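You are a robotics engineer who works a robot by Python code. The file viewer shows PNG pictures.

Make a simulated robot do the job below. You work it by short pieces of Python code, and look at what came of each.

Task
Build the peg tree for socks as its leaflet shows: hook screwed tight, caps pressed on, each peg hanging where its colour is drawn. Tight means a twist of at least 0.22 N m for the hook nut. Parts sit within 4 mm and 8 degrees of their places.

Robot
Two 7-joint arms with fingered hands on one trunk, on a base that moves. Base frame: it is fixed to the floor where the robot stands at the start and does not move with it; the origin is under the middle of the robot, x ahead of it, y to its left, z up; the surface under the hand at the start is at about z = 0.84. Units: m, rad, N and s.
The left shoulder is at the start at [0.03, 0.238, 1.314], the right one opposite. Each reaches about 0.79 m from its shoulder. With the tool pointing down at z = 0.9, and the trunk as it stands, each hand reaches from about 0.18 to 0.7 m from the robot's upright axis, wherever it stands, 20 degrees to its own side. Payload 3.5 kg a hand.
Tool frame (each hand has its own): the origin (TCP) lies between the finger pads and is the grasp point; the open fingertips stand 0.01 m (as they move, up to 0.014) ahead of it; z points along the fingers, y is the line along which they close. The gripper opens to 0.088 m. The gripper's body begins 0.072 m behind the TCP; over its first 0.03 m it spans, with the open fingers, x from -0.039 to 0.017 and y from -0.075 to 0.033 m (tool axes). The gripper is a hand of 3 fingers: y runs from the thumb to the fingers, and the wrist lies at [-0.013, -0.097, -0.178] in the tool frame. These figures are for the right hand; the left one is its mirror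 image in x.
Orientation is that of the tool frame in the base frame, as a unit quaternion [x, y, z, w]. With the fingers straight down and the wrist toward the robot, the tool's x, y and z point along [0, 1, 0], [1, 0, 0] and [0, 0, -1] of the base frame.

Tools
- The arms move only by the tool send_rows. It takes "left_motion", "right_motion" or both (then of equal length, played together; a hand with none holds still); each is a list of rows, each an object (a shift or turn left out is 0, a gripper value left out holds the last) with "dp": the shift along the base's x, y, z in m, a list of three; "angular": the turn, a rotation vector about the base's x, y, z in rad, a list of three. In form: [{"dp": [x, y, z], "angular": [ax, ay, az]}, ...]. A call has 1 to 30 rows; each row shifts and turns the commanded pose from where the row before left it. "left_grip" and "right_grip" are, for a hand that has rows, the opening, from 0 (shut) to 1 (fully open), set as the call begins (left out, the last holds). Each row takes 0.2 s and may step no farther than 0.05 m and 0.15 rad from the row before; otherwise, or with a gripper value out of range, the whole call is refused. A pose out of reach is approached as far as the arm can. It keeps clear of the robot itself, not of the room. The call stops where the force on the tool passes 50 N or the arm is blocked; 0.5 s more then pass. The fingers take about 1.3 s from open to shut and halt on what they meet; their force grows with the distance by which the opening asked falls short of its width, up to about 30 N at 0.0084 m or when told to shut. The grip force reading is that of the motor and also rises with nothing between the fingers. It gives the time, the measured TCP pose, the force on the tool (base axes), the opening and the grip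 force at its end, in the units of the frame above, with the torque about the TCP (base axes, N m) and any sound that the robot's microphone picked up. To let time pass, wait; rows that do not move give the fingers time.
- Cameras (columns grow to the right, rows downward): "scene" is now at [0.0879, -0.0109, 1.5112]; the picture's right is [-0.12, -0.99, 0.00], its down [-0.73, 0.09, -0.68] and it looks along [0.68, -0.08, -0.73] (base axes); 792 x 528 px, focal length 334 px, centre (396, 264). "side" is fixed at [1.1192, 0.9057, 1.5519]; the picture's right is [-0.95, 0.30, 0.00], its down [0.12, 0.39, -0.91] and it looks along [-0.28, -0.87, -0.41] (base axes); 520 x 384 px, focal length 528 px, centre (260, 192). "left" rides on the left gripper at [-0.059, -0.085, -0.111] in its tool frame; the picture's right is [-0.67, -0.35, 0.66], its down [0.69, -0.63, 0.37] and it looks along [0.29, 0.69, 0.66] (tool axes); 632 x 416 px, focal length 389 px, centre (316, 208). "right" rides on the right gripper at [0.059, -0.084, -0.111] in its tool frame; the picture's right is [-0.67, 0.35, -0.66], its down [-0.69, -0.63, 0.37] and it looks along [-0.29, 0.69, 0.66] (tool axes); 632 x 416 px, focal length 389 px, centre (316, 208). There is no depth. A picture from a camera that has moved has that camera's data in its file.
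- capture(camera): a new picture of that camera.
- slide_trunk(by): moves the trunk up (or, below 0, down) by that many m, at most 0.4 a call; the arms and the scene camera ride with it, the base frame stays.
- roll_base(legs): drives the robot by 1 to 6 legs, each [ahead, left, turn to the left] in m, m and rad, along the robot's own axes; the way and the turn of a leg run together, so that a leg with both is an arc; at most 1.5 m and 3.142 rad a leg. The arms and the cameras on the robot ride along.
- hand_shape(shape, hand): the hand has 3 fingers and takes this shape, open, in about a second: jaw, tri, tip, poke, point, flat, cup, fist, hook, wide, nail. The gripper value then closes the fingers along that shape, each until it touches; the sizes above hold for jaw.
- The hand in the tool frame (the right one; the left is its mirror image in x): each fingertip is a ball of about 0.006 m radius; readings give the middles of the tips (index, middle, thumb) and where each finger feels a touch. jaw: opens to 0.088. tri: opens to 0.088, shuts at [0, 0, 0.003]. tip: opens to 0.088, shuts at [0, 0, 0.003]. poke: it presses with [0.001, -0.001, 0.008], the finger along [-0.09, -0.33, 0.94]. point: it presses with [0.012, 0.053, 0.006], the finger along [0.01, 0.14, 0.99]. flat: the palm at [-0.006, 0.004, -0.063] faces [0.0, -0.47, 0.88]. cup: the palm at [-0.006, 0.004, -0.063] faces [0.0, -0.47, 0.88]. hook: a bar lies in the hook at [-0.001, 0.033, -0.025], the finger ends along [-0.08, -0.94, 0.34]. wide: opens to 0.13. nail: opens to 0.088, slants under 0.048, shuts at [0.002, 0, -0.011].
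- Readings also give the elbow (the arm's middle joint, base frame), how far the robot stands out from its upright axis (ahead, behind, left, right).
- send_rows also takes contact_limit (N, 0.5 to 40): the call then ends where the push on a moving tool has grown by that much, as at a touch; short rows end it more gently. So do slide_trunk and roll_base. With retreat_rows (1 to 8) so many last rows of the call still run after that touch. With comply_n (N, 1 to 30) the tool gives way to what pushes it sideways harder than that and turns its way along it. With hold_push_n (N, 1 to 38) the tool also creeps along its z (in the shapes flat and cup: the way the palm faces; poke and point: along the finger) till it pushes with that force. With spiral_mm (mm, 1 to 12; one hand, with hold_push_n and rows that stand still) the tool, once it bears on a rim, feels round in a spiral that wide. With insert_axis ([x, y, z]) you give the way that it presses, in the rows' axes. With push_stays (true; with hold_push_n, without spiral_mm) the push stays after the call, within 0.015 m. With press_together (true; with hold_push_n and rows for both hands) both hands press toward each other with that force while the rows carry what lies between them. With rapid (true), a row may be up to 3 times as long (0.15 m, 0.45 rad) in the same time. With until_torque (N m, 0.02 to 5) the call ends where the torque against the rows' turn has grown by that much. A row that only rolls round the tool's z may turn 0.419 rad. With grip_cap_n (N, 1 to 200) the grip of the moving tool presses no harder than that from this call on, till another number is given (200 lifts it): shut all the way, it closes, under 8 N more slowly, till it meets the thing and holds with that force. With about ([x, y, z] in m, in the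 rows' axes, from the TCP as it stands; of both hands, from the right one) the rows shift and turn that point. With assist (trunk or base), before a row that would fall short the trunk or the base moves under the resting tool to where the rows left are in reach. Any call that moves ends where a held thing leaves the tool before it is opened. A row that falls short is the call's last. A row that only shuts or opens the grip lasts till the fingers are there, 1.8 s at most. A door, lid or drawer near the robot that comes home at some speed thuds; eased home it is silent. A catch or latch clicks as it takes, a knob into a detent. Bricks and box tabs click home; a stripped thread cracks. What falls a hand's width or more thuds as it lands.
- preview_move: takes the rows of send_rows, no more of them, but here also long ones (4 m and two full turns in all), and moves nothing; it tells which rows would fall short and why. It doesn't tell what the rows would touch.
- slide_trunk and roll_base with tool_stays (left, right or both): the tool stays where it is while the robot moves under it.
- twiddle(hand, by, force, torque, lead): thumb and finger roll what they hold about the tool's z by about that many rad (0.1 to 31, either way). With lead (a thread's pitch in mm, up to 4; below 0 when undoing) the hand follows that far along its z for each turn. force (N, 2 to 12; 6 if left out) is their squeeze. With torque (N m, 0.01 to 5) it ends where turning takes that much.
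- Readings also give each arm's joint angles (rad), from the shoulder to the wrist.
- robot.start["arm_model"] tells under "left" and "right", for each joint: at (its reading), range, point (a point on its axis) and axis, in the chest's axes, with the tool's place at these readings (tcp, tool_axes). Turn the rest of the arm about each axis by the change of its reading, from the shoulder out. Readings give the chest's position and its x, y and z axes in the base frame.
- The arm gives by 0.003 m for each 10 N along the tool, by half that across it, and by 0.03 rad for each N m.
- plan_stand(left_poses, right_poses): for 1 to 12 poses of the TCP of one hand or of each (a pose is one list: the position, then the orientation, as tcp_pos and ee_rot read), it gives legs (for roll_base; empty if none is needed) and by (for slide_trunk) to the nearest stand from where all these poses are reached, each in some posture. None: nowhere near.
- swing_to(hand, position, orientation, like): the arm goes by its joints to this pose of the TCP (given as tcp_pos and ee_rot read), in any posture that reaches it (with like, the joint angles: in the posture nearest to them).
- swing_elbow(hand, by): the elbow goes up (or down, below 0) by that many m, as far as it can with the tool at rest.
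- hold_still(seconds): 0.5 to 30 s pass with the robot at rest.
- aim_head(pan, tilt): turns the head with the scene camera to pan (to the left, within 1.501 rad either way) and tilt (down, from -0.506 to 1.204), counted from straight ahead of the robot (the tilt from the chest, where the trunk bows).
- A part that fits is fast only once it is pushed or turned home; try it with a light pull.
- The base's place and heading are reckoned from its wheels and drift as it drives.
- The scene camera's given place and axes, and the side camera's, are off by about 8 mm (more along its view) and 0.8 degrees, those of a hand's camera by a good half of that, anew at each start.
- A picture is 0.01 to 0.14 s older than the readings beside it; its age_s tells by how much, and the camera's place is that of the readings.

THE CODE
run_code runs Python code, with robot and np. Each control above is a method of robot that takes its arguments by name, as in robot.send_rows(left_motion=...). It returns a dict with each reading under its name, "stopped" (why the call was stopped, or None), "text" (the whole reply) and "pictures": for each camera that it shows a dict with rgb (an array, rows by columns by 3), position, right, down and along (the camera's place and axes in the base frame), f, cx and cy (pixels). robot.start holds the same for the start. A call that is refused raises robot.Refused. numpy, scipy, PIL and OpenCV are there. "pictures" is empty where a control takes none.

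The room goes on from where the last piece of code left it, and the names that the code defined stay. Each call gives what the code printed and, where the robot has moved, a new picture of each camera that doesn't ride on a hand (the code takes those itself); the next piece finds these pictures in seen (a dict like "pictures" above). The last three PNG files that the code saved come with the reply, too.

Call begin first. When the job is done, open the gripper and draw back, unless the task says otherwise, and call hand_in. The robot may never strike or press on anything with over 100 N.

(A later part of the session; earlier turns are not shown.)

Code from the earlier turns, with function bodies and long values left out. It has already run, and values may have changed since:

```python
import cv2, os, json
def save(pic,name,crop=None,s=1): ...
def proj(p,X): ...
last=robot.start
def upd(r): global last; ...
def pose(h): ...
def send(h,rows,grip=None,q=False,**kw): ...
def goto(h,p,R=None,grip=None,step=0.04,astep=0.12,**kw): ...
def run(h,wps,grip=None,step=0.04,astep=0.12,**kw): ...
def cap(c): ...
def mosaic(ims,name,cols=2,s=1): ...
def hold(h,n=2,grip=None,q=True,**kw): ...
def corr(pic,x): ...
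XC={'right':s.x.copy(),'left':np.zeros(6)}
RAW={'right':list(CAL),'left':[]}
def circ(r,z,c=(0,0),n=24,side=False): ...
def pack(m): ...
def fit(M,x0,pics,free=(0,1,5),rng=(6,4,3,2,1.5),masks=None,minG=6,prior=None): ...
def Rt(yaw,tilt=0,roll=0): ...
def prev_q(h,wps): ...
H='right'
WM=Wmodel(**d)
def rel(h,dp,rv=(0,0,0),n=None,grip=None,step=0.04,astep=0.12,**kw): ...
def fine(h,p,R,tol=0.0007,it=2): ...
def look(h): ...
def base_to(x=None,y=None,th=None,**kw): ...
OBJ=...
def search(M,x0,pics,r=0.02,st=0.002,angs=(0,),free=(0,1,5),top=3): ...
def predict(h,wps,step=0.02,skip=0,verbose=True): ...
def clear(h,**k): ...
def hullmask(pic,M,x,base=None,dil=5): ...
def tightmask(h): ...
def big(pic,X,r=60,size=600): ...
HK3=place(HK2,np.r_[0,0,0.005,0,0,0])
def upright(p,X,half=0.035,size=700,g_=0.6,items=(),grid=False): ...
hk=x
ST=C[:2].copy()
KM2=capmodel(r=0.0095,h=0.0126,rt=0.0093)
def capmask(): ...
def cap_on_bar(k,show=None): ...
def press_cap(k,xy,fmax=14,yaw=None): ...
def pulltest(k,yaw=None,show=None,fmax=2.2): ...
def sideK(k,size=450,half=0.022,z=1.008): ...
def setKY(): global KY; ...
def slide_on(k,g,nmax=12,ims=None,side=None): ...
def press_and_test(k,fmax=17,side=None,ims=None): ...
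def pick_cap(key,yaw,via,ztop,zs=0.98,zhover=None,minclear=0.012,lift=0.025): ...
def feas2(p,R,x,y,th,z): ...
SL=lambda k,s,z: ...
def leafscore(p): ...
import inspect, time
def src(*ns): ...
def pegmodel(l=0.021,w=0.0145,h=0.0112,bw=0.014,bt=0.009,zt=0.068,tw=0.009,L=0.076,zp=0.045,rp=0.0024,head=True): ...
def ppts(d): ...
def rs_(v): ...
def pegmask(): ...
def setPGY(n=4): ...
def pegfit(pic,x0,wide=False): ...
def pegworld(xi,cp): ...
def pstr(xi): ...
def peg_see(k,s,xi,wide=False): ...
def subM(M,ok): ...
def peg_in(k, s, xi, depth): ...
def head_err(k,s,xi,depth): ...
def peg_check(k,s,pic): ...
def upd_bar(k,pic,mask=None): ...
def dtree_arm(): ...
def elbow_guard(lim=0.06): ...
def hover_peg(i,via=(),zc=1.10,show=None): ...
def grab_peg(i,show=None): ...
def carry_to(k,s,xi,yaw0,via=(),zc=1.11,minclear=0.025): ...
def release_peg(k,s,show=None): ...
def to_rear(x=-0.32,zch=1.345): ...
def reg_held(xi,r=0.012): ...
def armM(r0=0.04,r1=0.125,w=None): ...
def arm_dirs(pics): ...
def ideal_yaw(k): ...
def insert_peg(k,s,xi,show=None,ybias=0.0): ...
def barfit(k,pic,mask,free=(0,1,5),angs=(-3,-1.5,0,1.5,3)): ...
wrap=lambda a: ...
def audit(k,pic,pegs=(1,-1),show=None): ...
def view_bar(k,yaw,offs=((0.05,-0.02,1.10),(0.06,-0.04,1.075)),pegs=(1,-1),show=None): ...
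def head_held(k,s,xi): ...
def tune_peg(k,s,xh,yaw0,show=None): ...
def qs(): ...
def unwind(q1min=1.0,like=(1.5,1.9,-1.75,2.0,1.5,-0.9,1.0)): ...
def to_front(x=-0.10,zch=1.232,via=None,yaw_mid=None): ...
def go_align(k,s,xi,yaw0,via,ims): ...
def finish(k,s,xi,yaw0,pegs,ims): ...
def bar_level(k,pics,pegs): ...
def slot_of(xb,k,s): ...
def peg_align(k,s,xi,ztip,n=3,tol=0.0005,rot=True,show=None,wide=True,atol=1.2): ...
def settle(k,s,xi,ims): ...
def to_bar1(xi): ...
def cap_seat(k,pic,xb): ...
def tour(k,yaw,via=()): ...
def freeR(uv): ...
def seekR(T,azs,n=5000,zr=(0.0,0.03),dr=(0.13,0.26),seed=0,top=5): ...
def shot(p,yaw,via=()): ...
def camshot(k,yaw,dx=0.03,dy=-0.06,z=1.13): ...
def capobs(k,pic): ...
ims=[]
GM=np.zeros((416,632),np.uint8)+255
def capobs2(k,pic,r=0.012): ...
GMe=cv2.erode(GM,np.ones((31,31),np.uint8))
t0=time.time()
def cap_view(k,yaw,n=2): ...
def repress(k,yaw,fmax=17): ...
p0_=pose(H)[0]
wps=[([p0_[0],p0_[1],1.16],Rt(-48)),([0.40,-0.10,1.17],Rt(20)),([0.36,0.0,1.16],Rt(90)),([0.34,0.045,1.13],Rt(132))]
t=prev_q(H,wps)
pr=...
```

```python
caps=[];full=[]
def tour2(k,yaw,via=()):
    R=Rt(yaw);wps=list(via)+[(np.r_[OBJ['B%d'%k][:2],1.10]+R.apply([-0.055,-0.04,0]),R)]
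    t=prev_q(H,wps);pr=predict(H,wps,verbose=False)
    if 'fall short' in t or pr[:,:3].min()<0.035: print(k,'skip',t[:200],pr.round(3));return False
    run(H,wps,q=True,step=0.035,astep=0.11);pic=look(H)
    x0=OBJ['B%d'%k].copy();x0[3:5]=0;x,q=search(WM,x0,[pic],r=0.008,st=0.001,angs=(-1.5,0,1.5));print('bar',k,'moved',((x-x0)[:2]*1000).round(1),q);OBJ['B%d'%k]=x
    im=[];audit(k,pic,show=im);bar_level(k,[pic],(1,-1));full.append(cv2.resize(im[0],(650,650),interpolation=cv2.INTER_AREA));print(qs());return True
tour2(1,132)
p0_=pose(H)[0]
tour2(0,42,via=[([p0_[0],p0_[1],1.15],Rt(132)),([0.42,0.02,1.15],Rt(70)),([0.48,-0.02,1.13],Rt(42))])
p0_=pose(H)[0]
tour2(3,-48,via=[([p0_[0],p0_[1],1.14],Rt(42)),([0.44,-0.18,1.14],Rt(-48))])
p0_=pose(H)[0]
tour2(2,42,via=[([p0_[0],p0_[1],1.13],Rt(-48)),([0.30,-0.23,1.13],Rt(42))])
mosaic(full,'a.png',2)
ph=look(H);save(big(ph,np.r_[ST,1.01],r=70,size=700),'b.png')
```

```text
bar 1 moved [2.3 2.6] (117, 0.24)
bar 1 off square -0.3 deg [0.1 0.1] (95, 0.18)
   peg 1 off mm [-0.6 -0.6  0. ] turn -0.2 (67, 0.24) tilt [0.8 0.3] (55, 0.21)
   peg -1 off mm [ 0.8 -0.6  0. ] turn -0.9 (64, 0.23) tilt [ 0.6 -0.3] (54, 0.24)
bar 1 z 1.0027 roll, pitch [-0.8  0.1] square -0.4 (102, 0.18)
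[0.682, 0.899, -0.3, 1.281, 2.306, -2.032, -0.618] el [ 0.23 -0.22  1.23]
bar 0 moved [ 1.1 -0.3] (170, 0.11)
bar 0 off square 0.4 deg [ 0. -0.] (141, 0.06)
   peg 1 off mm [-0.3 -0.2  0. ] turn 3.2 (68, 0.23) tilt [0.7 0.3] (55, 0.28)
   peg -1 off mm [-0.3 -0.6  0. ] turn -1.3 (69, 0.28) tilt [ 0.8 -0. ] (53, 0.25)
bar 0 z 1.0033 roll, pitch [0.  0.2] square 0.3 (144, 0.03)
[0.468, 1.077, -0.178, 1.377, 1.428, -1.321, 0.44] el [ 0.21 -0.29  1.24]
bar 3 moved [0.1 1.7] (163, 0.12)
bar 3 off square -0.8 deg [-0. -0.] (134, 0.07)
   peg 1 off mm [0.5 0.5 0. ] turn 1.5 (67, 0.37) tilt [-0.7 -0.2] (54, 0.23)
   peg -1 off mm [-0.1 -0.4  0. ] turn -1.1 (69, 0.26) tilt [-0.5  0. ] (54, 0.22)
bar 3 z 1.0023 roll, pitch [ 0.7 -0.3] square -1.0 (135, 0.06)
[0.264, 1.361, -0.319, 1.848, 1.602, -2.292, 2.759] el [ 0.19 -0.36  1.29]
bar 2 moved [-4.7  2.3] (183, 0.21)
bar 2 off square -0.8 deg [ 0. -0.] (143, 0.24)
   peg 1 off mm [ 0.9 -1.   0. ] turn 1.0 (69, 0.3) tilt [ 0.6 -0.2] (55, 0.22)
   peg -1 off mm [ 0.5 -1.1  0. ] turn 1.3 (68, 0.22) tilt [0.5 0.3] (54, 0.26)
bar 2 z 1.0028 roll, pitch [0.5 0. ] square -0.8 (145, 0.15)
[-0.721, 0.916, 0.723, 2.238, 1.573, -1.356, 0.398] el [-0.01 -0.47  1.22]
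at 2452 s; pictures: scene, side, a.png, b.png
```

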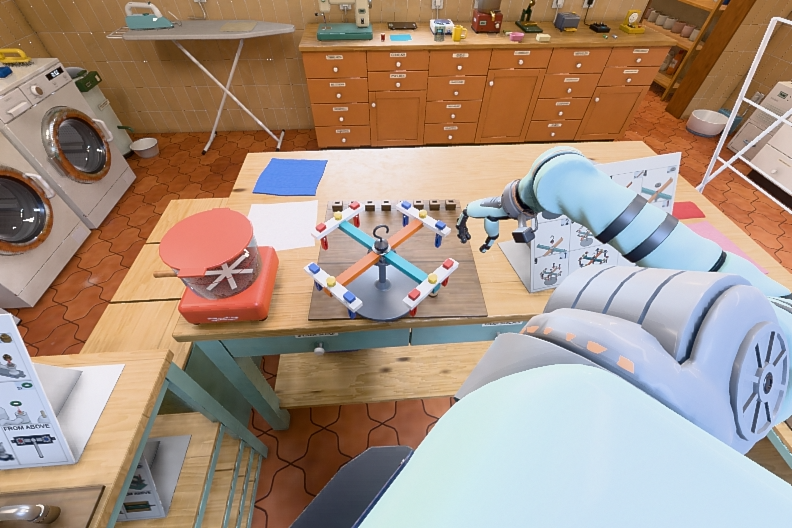

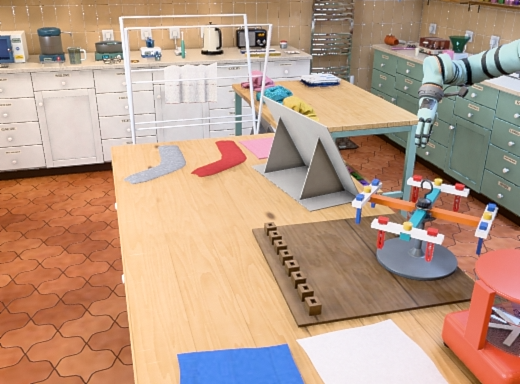

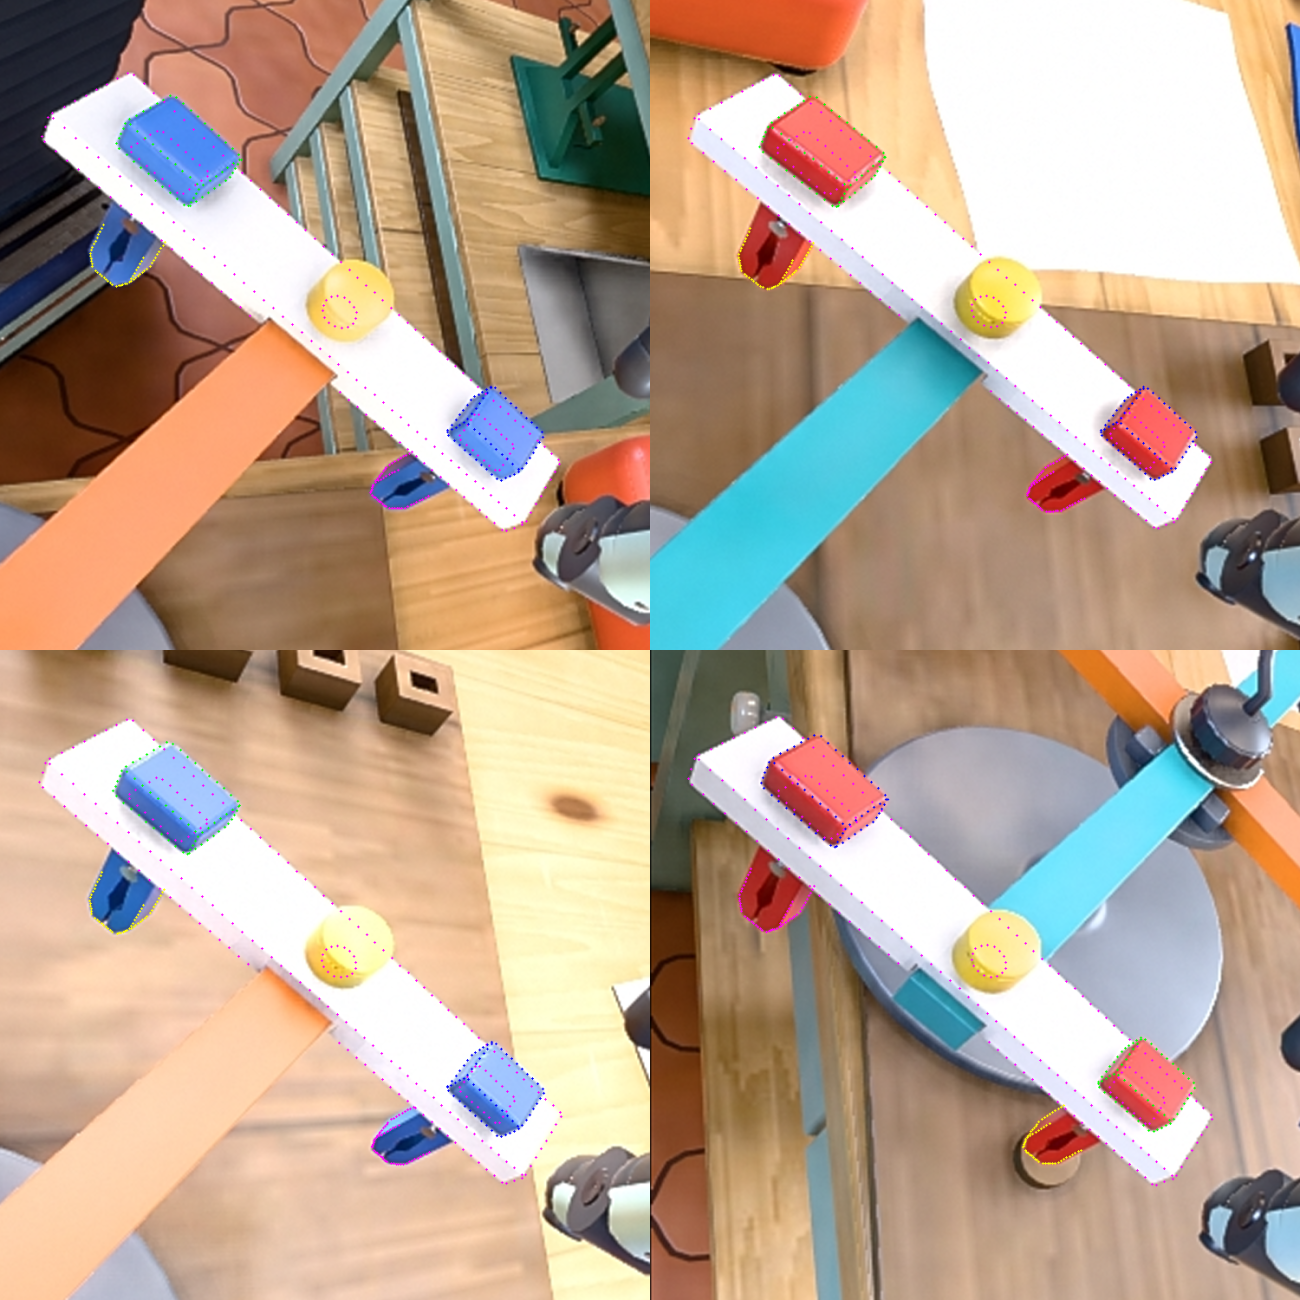

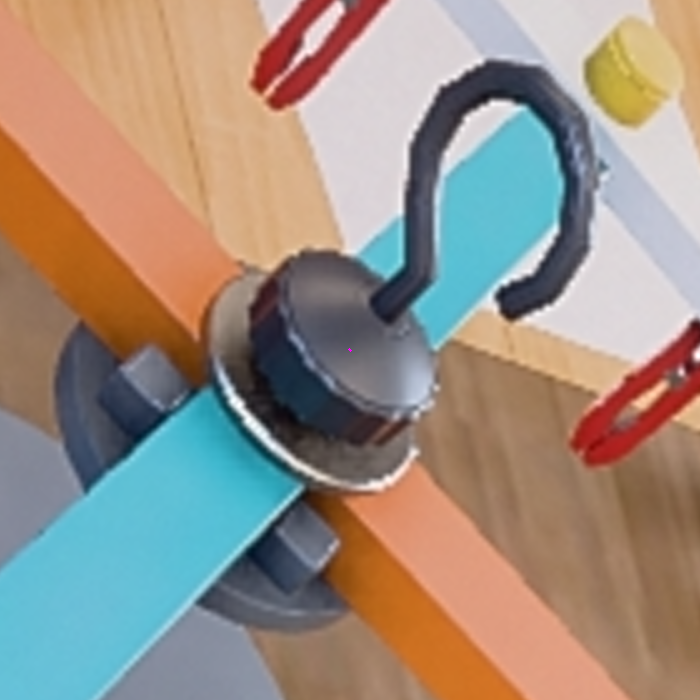

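```python
ims=[];seenp=[]
for j,raw in enumerate(RAW['left']):
    print(j,raw['position'].round(2),end='; ')
cands=[j for j,raw in enumerate(RAW['left']) if abs(raw['position'][2]-1.01)<0.04]
print(cands)
sel=[cands[int(i)] for i in np.linspace(0,len(cands)-1,12)]
for j in sel:
    p=corr(RAW['left'][j],XC['left']);im=upright(p,np.r_[0.385,-0.065,1.012],half=0.05,size=400,g_=0.6);cv2.putText(im,str(j),(5,25),0,0.8,(255,0,255),2);ims.append(im)
mosaic(ims,'a.png',4)
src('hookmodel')
```

```text
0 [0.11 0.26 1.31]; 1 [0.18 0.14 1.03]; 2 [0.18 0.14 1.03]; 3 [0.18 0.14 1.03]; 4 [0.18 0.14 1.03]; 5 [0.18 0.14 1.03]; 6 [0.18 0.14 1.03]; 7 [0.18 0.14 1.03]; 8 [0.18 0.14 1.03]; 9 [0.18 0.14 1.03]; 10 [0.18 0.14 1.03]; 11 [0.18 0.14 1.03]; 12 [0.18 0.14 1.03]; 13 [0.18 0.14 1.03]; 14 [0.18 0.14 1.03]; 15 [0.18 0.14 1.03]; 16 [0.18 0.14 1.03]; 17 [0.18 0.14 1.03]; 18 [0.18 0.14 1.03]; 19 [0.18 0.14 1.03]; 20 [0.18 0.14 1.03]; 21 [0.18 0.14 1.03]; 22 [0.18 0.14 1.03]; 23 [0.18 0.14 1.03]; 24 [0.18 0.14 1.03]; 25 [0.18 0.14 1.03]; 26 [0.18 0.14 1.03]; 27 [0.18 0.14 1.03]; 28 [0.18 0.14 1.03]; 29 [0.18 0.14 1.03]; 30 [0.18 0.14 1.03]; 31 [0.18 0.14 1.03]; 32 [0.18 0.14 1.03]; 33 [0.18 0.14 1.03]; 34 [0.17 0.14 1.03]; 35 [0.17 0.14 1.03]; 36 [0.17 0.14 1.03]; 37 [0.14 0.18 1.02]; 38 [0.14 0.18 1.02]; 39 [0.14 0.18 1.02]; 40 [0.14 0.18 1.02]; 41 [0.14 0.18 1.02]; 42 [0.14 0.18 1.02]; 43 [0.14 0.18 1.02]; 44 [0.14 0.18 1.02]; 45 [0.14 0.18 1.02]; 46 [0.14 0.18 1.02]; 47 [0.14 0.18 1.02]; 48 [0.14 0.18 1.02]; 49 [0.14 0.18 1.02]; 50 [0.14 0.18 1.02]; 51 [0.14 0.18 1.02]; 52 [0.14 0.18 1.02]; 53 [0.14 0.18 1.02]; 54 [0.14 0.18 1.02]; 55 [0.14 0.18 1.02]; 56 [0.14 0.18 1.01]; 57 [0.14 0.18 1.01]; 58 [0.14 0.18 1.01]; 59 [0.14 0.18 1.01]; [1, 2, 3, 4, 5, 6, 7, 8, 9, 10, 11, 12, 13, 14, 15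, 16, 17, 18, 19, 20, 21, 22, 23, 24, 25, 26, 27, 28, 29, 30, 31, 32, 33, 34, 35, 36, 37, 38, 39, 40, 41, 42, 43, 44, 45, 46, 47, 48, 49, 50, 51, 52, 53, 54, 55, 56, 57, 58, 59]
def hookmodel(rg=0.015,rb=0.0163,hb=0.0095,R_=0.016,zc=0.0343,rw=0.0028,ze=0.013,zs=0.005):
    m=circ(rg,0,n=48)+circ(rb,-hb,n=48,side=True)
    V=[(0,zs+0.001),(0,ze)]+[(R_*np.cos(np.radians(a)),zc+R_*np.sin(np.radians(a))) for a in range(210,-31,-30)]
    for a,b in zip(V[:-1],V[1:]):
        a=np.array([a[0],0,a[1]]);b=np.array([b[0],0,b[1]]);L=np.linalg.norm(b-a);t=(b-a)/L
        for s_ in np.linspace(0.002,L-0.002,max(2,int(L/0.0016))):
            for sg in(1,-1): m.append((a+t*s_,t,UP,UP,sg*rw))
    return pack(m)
at 2452 s; pictures: a.png
```

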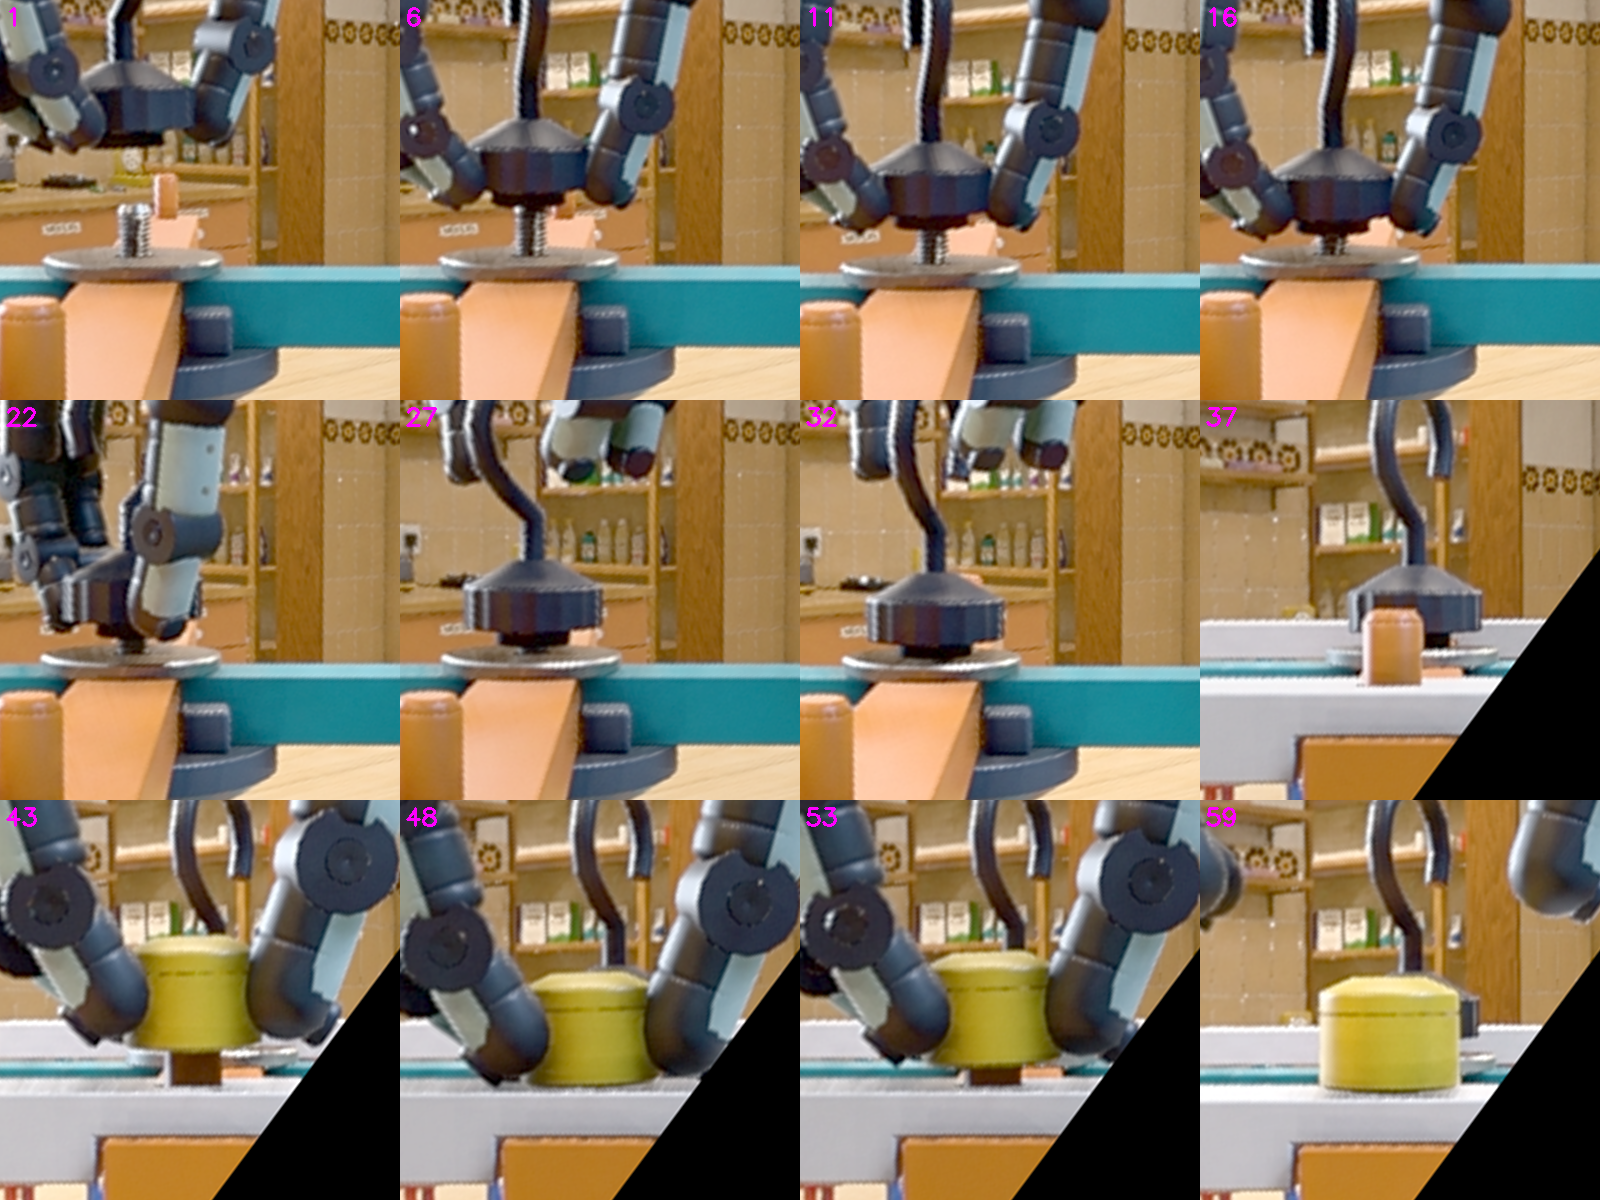

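```python
xh_,q=search(HK3,hk,[ph],r=0.006,st=0.0015,angs=(-6,0,6));print('hook turn since map %.1f deg'%np.degrees(xh_[5]-hk[5]),q)
p0_=pose(H)[0]
wps=[([p0_[0],p0_[1],1.15],Rt(42)),([0.24,-0.33,1.17],Rt(20))]
pr=predict(H,wps);t=prev_q(H,wps);print(t[:160])
assert pr[:,:3].min()>0.05
r=run(H,wps,q=True,step=0.03);r=hold(H,5,1.0);r=hold('left',5,1.0)
r=base_to(-0.33,-0.03)
r=upd(robot.hold_still(seconds=3));print(r['right_tcp_pos'],r['left_tcp_pos'],r['right_grip_width'],r['left_grip_width'],r['right_mean force'],r['left_mean force'],r.get('sound',''),clear(H))
sc=cap('scene');sd=cap('side')
mosaic([big(sc,np.r_[ST,0.96],r=95,size=750),big(sd,np.r_[ST,0.96],r=95,size=750)],'a.png',2)
mosaic([robot.start['pictures']['side'],sd],'b.png',2,s=1.5)
```

```text
hook turn since map -1.5 deg (182, 0.28)
  to [ 0.278 -0.227  1.15 ] tree 0.112 (0) leaf 0.261 app 0.417 margin 0.25 err 0.0000 elbow [ 0.   -0.48  1.26]
  to [ 0.24 -0.33  1.17] tree 0.143 (0) leaf 0.239 app 0.448 margin 0.13 err 0.0000 elbow [-0.1  -0.49  1.26]
every row is in reach
right fingertips at the last pose, as now bent (base frame): [[0.257, -0.318, 1.167], [0.262, -0.331, 1.166], [0.222, -0.336, 1.167]]
base [-0.3335, -0.0321, 0.745] None [-0.2158, 0.4245, 1.2768] [0.1322, -0.3385, 1.1718]
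[0.1381, -0.3385, 1.1707] [-0.2097, 0.4245, 1.2746] 0.082 0.0815 [-0.13, 0.01, 0.1] [0.07, -0.08, -0.01]  tree 0.232 leaf 0.319 app 0.578 elbow [-0.1931, -0.4902, 1.2344]
at 2471 s; pictures: scene, side, a.png, b.png
```

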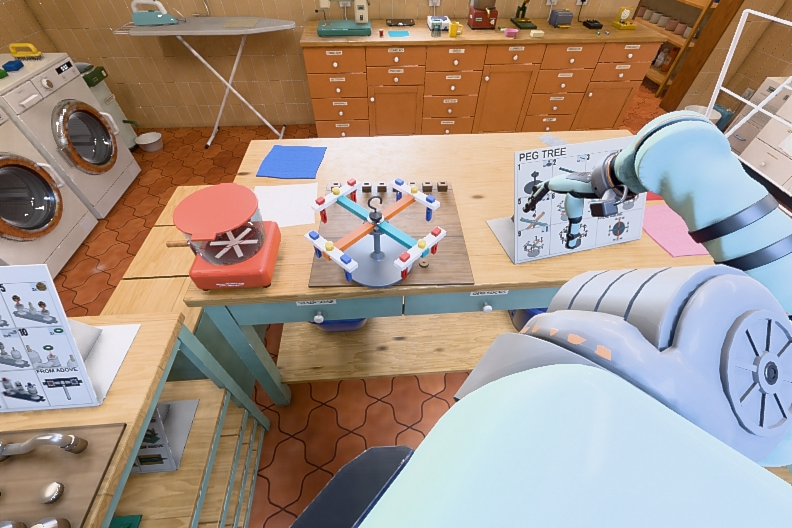

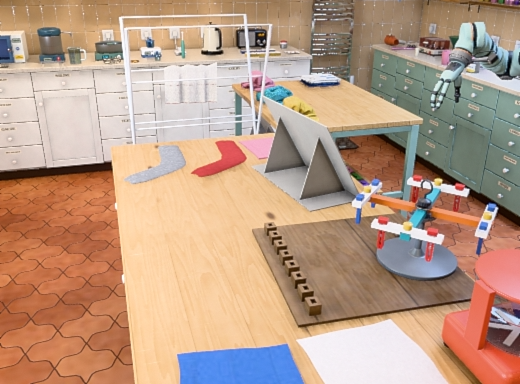

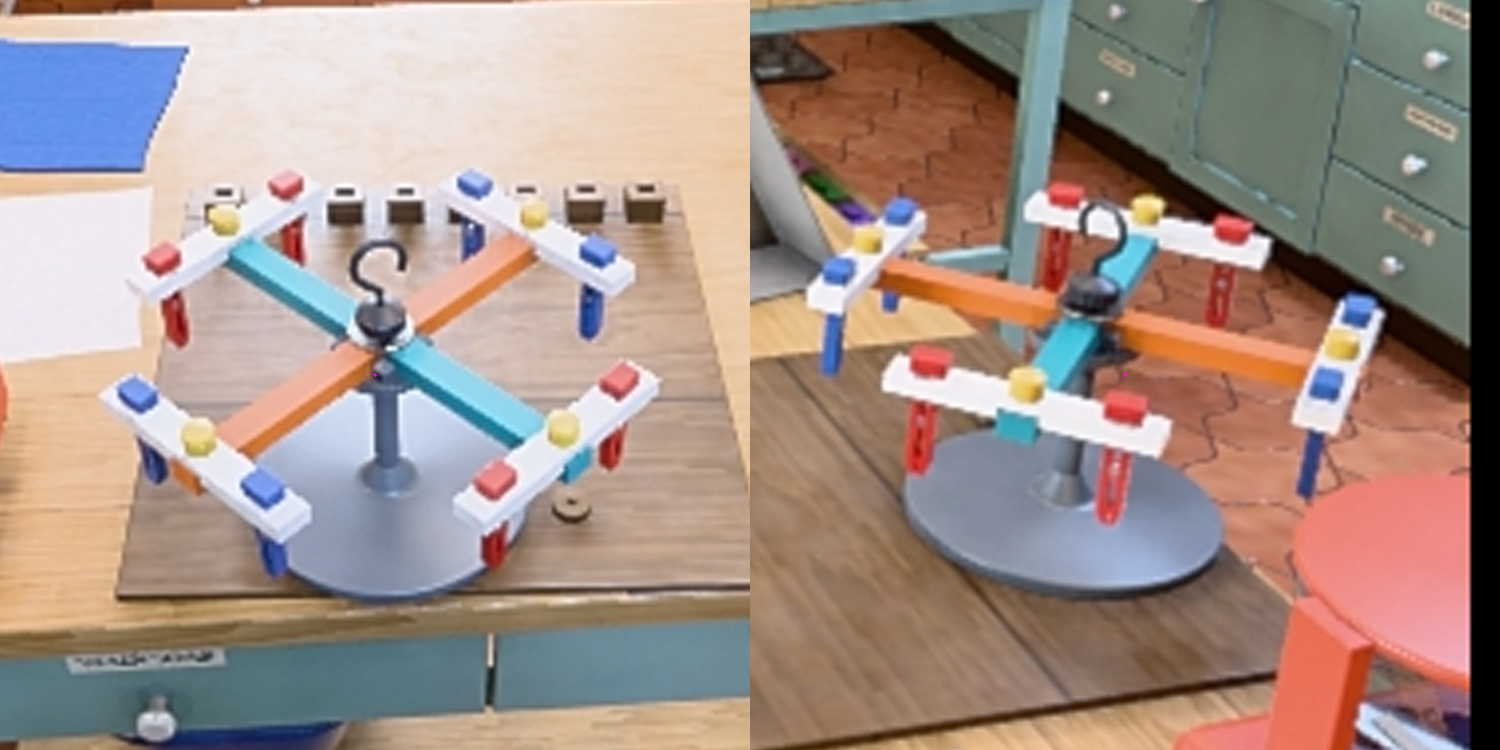

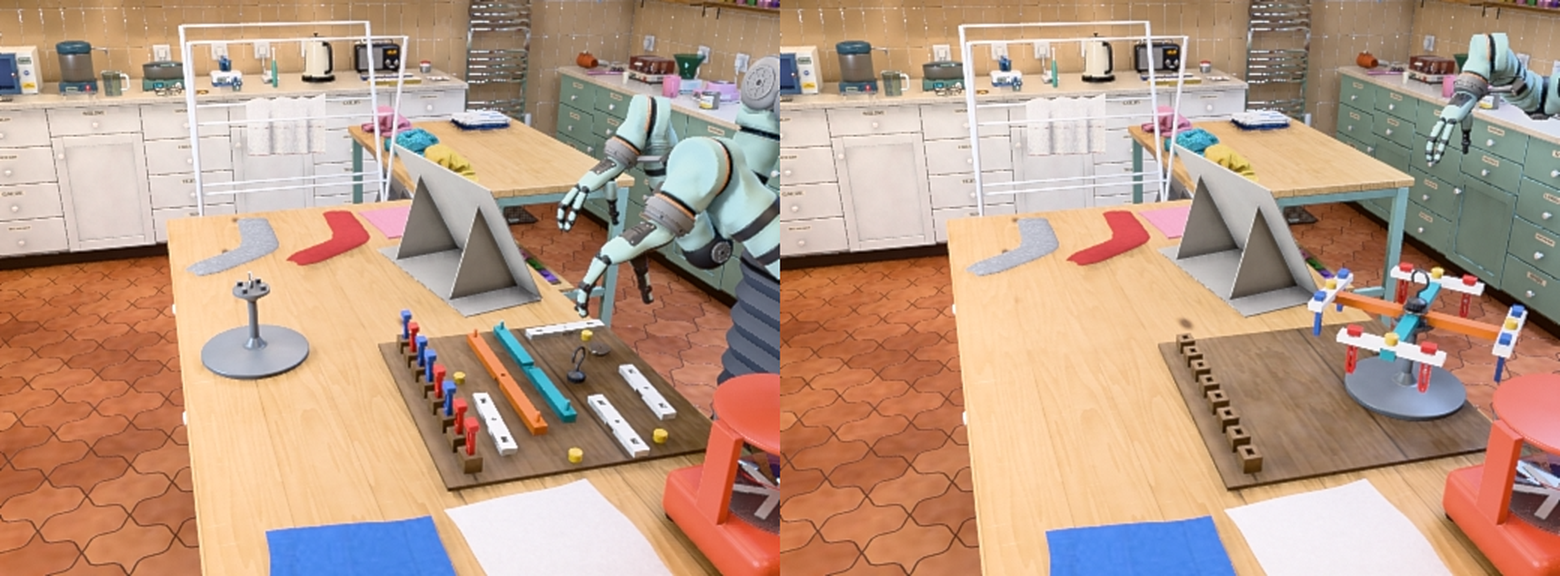

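Request:
hand_in()

```text
Handed in.
```

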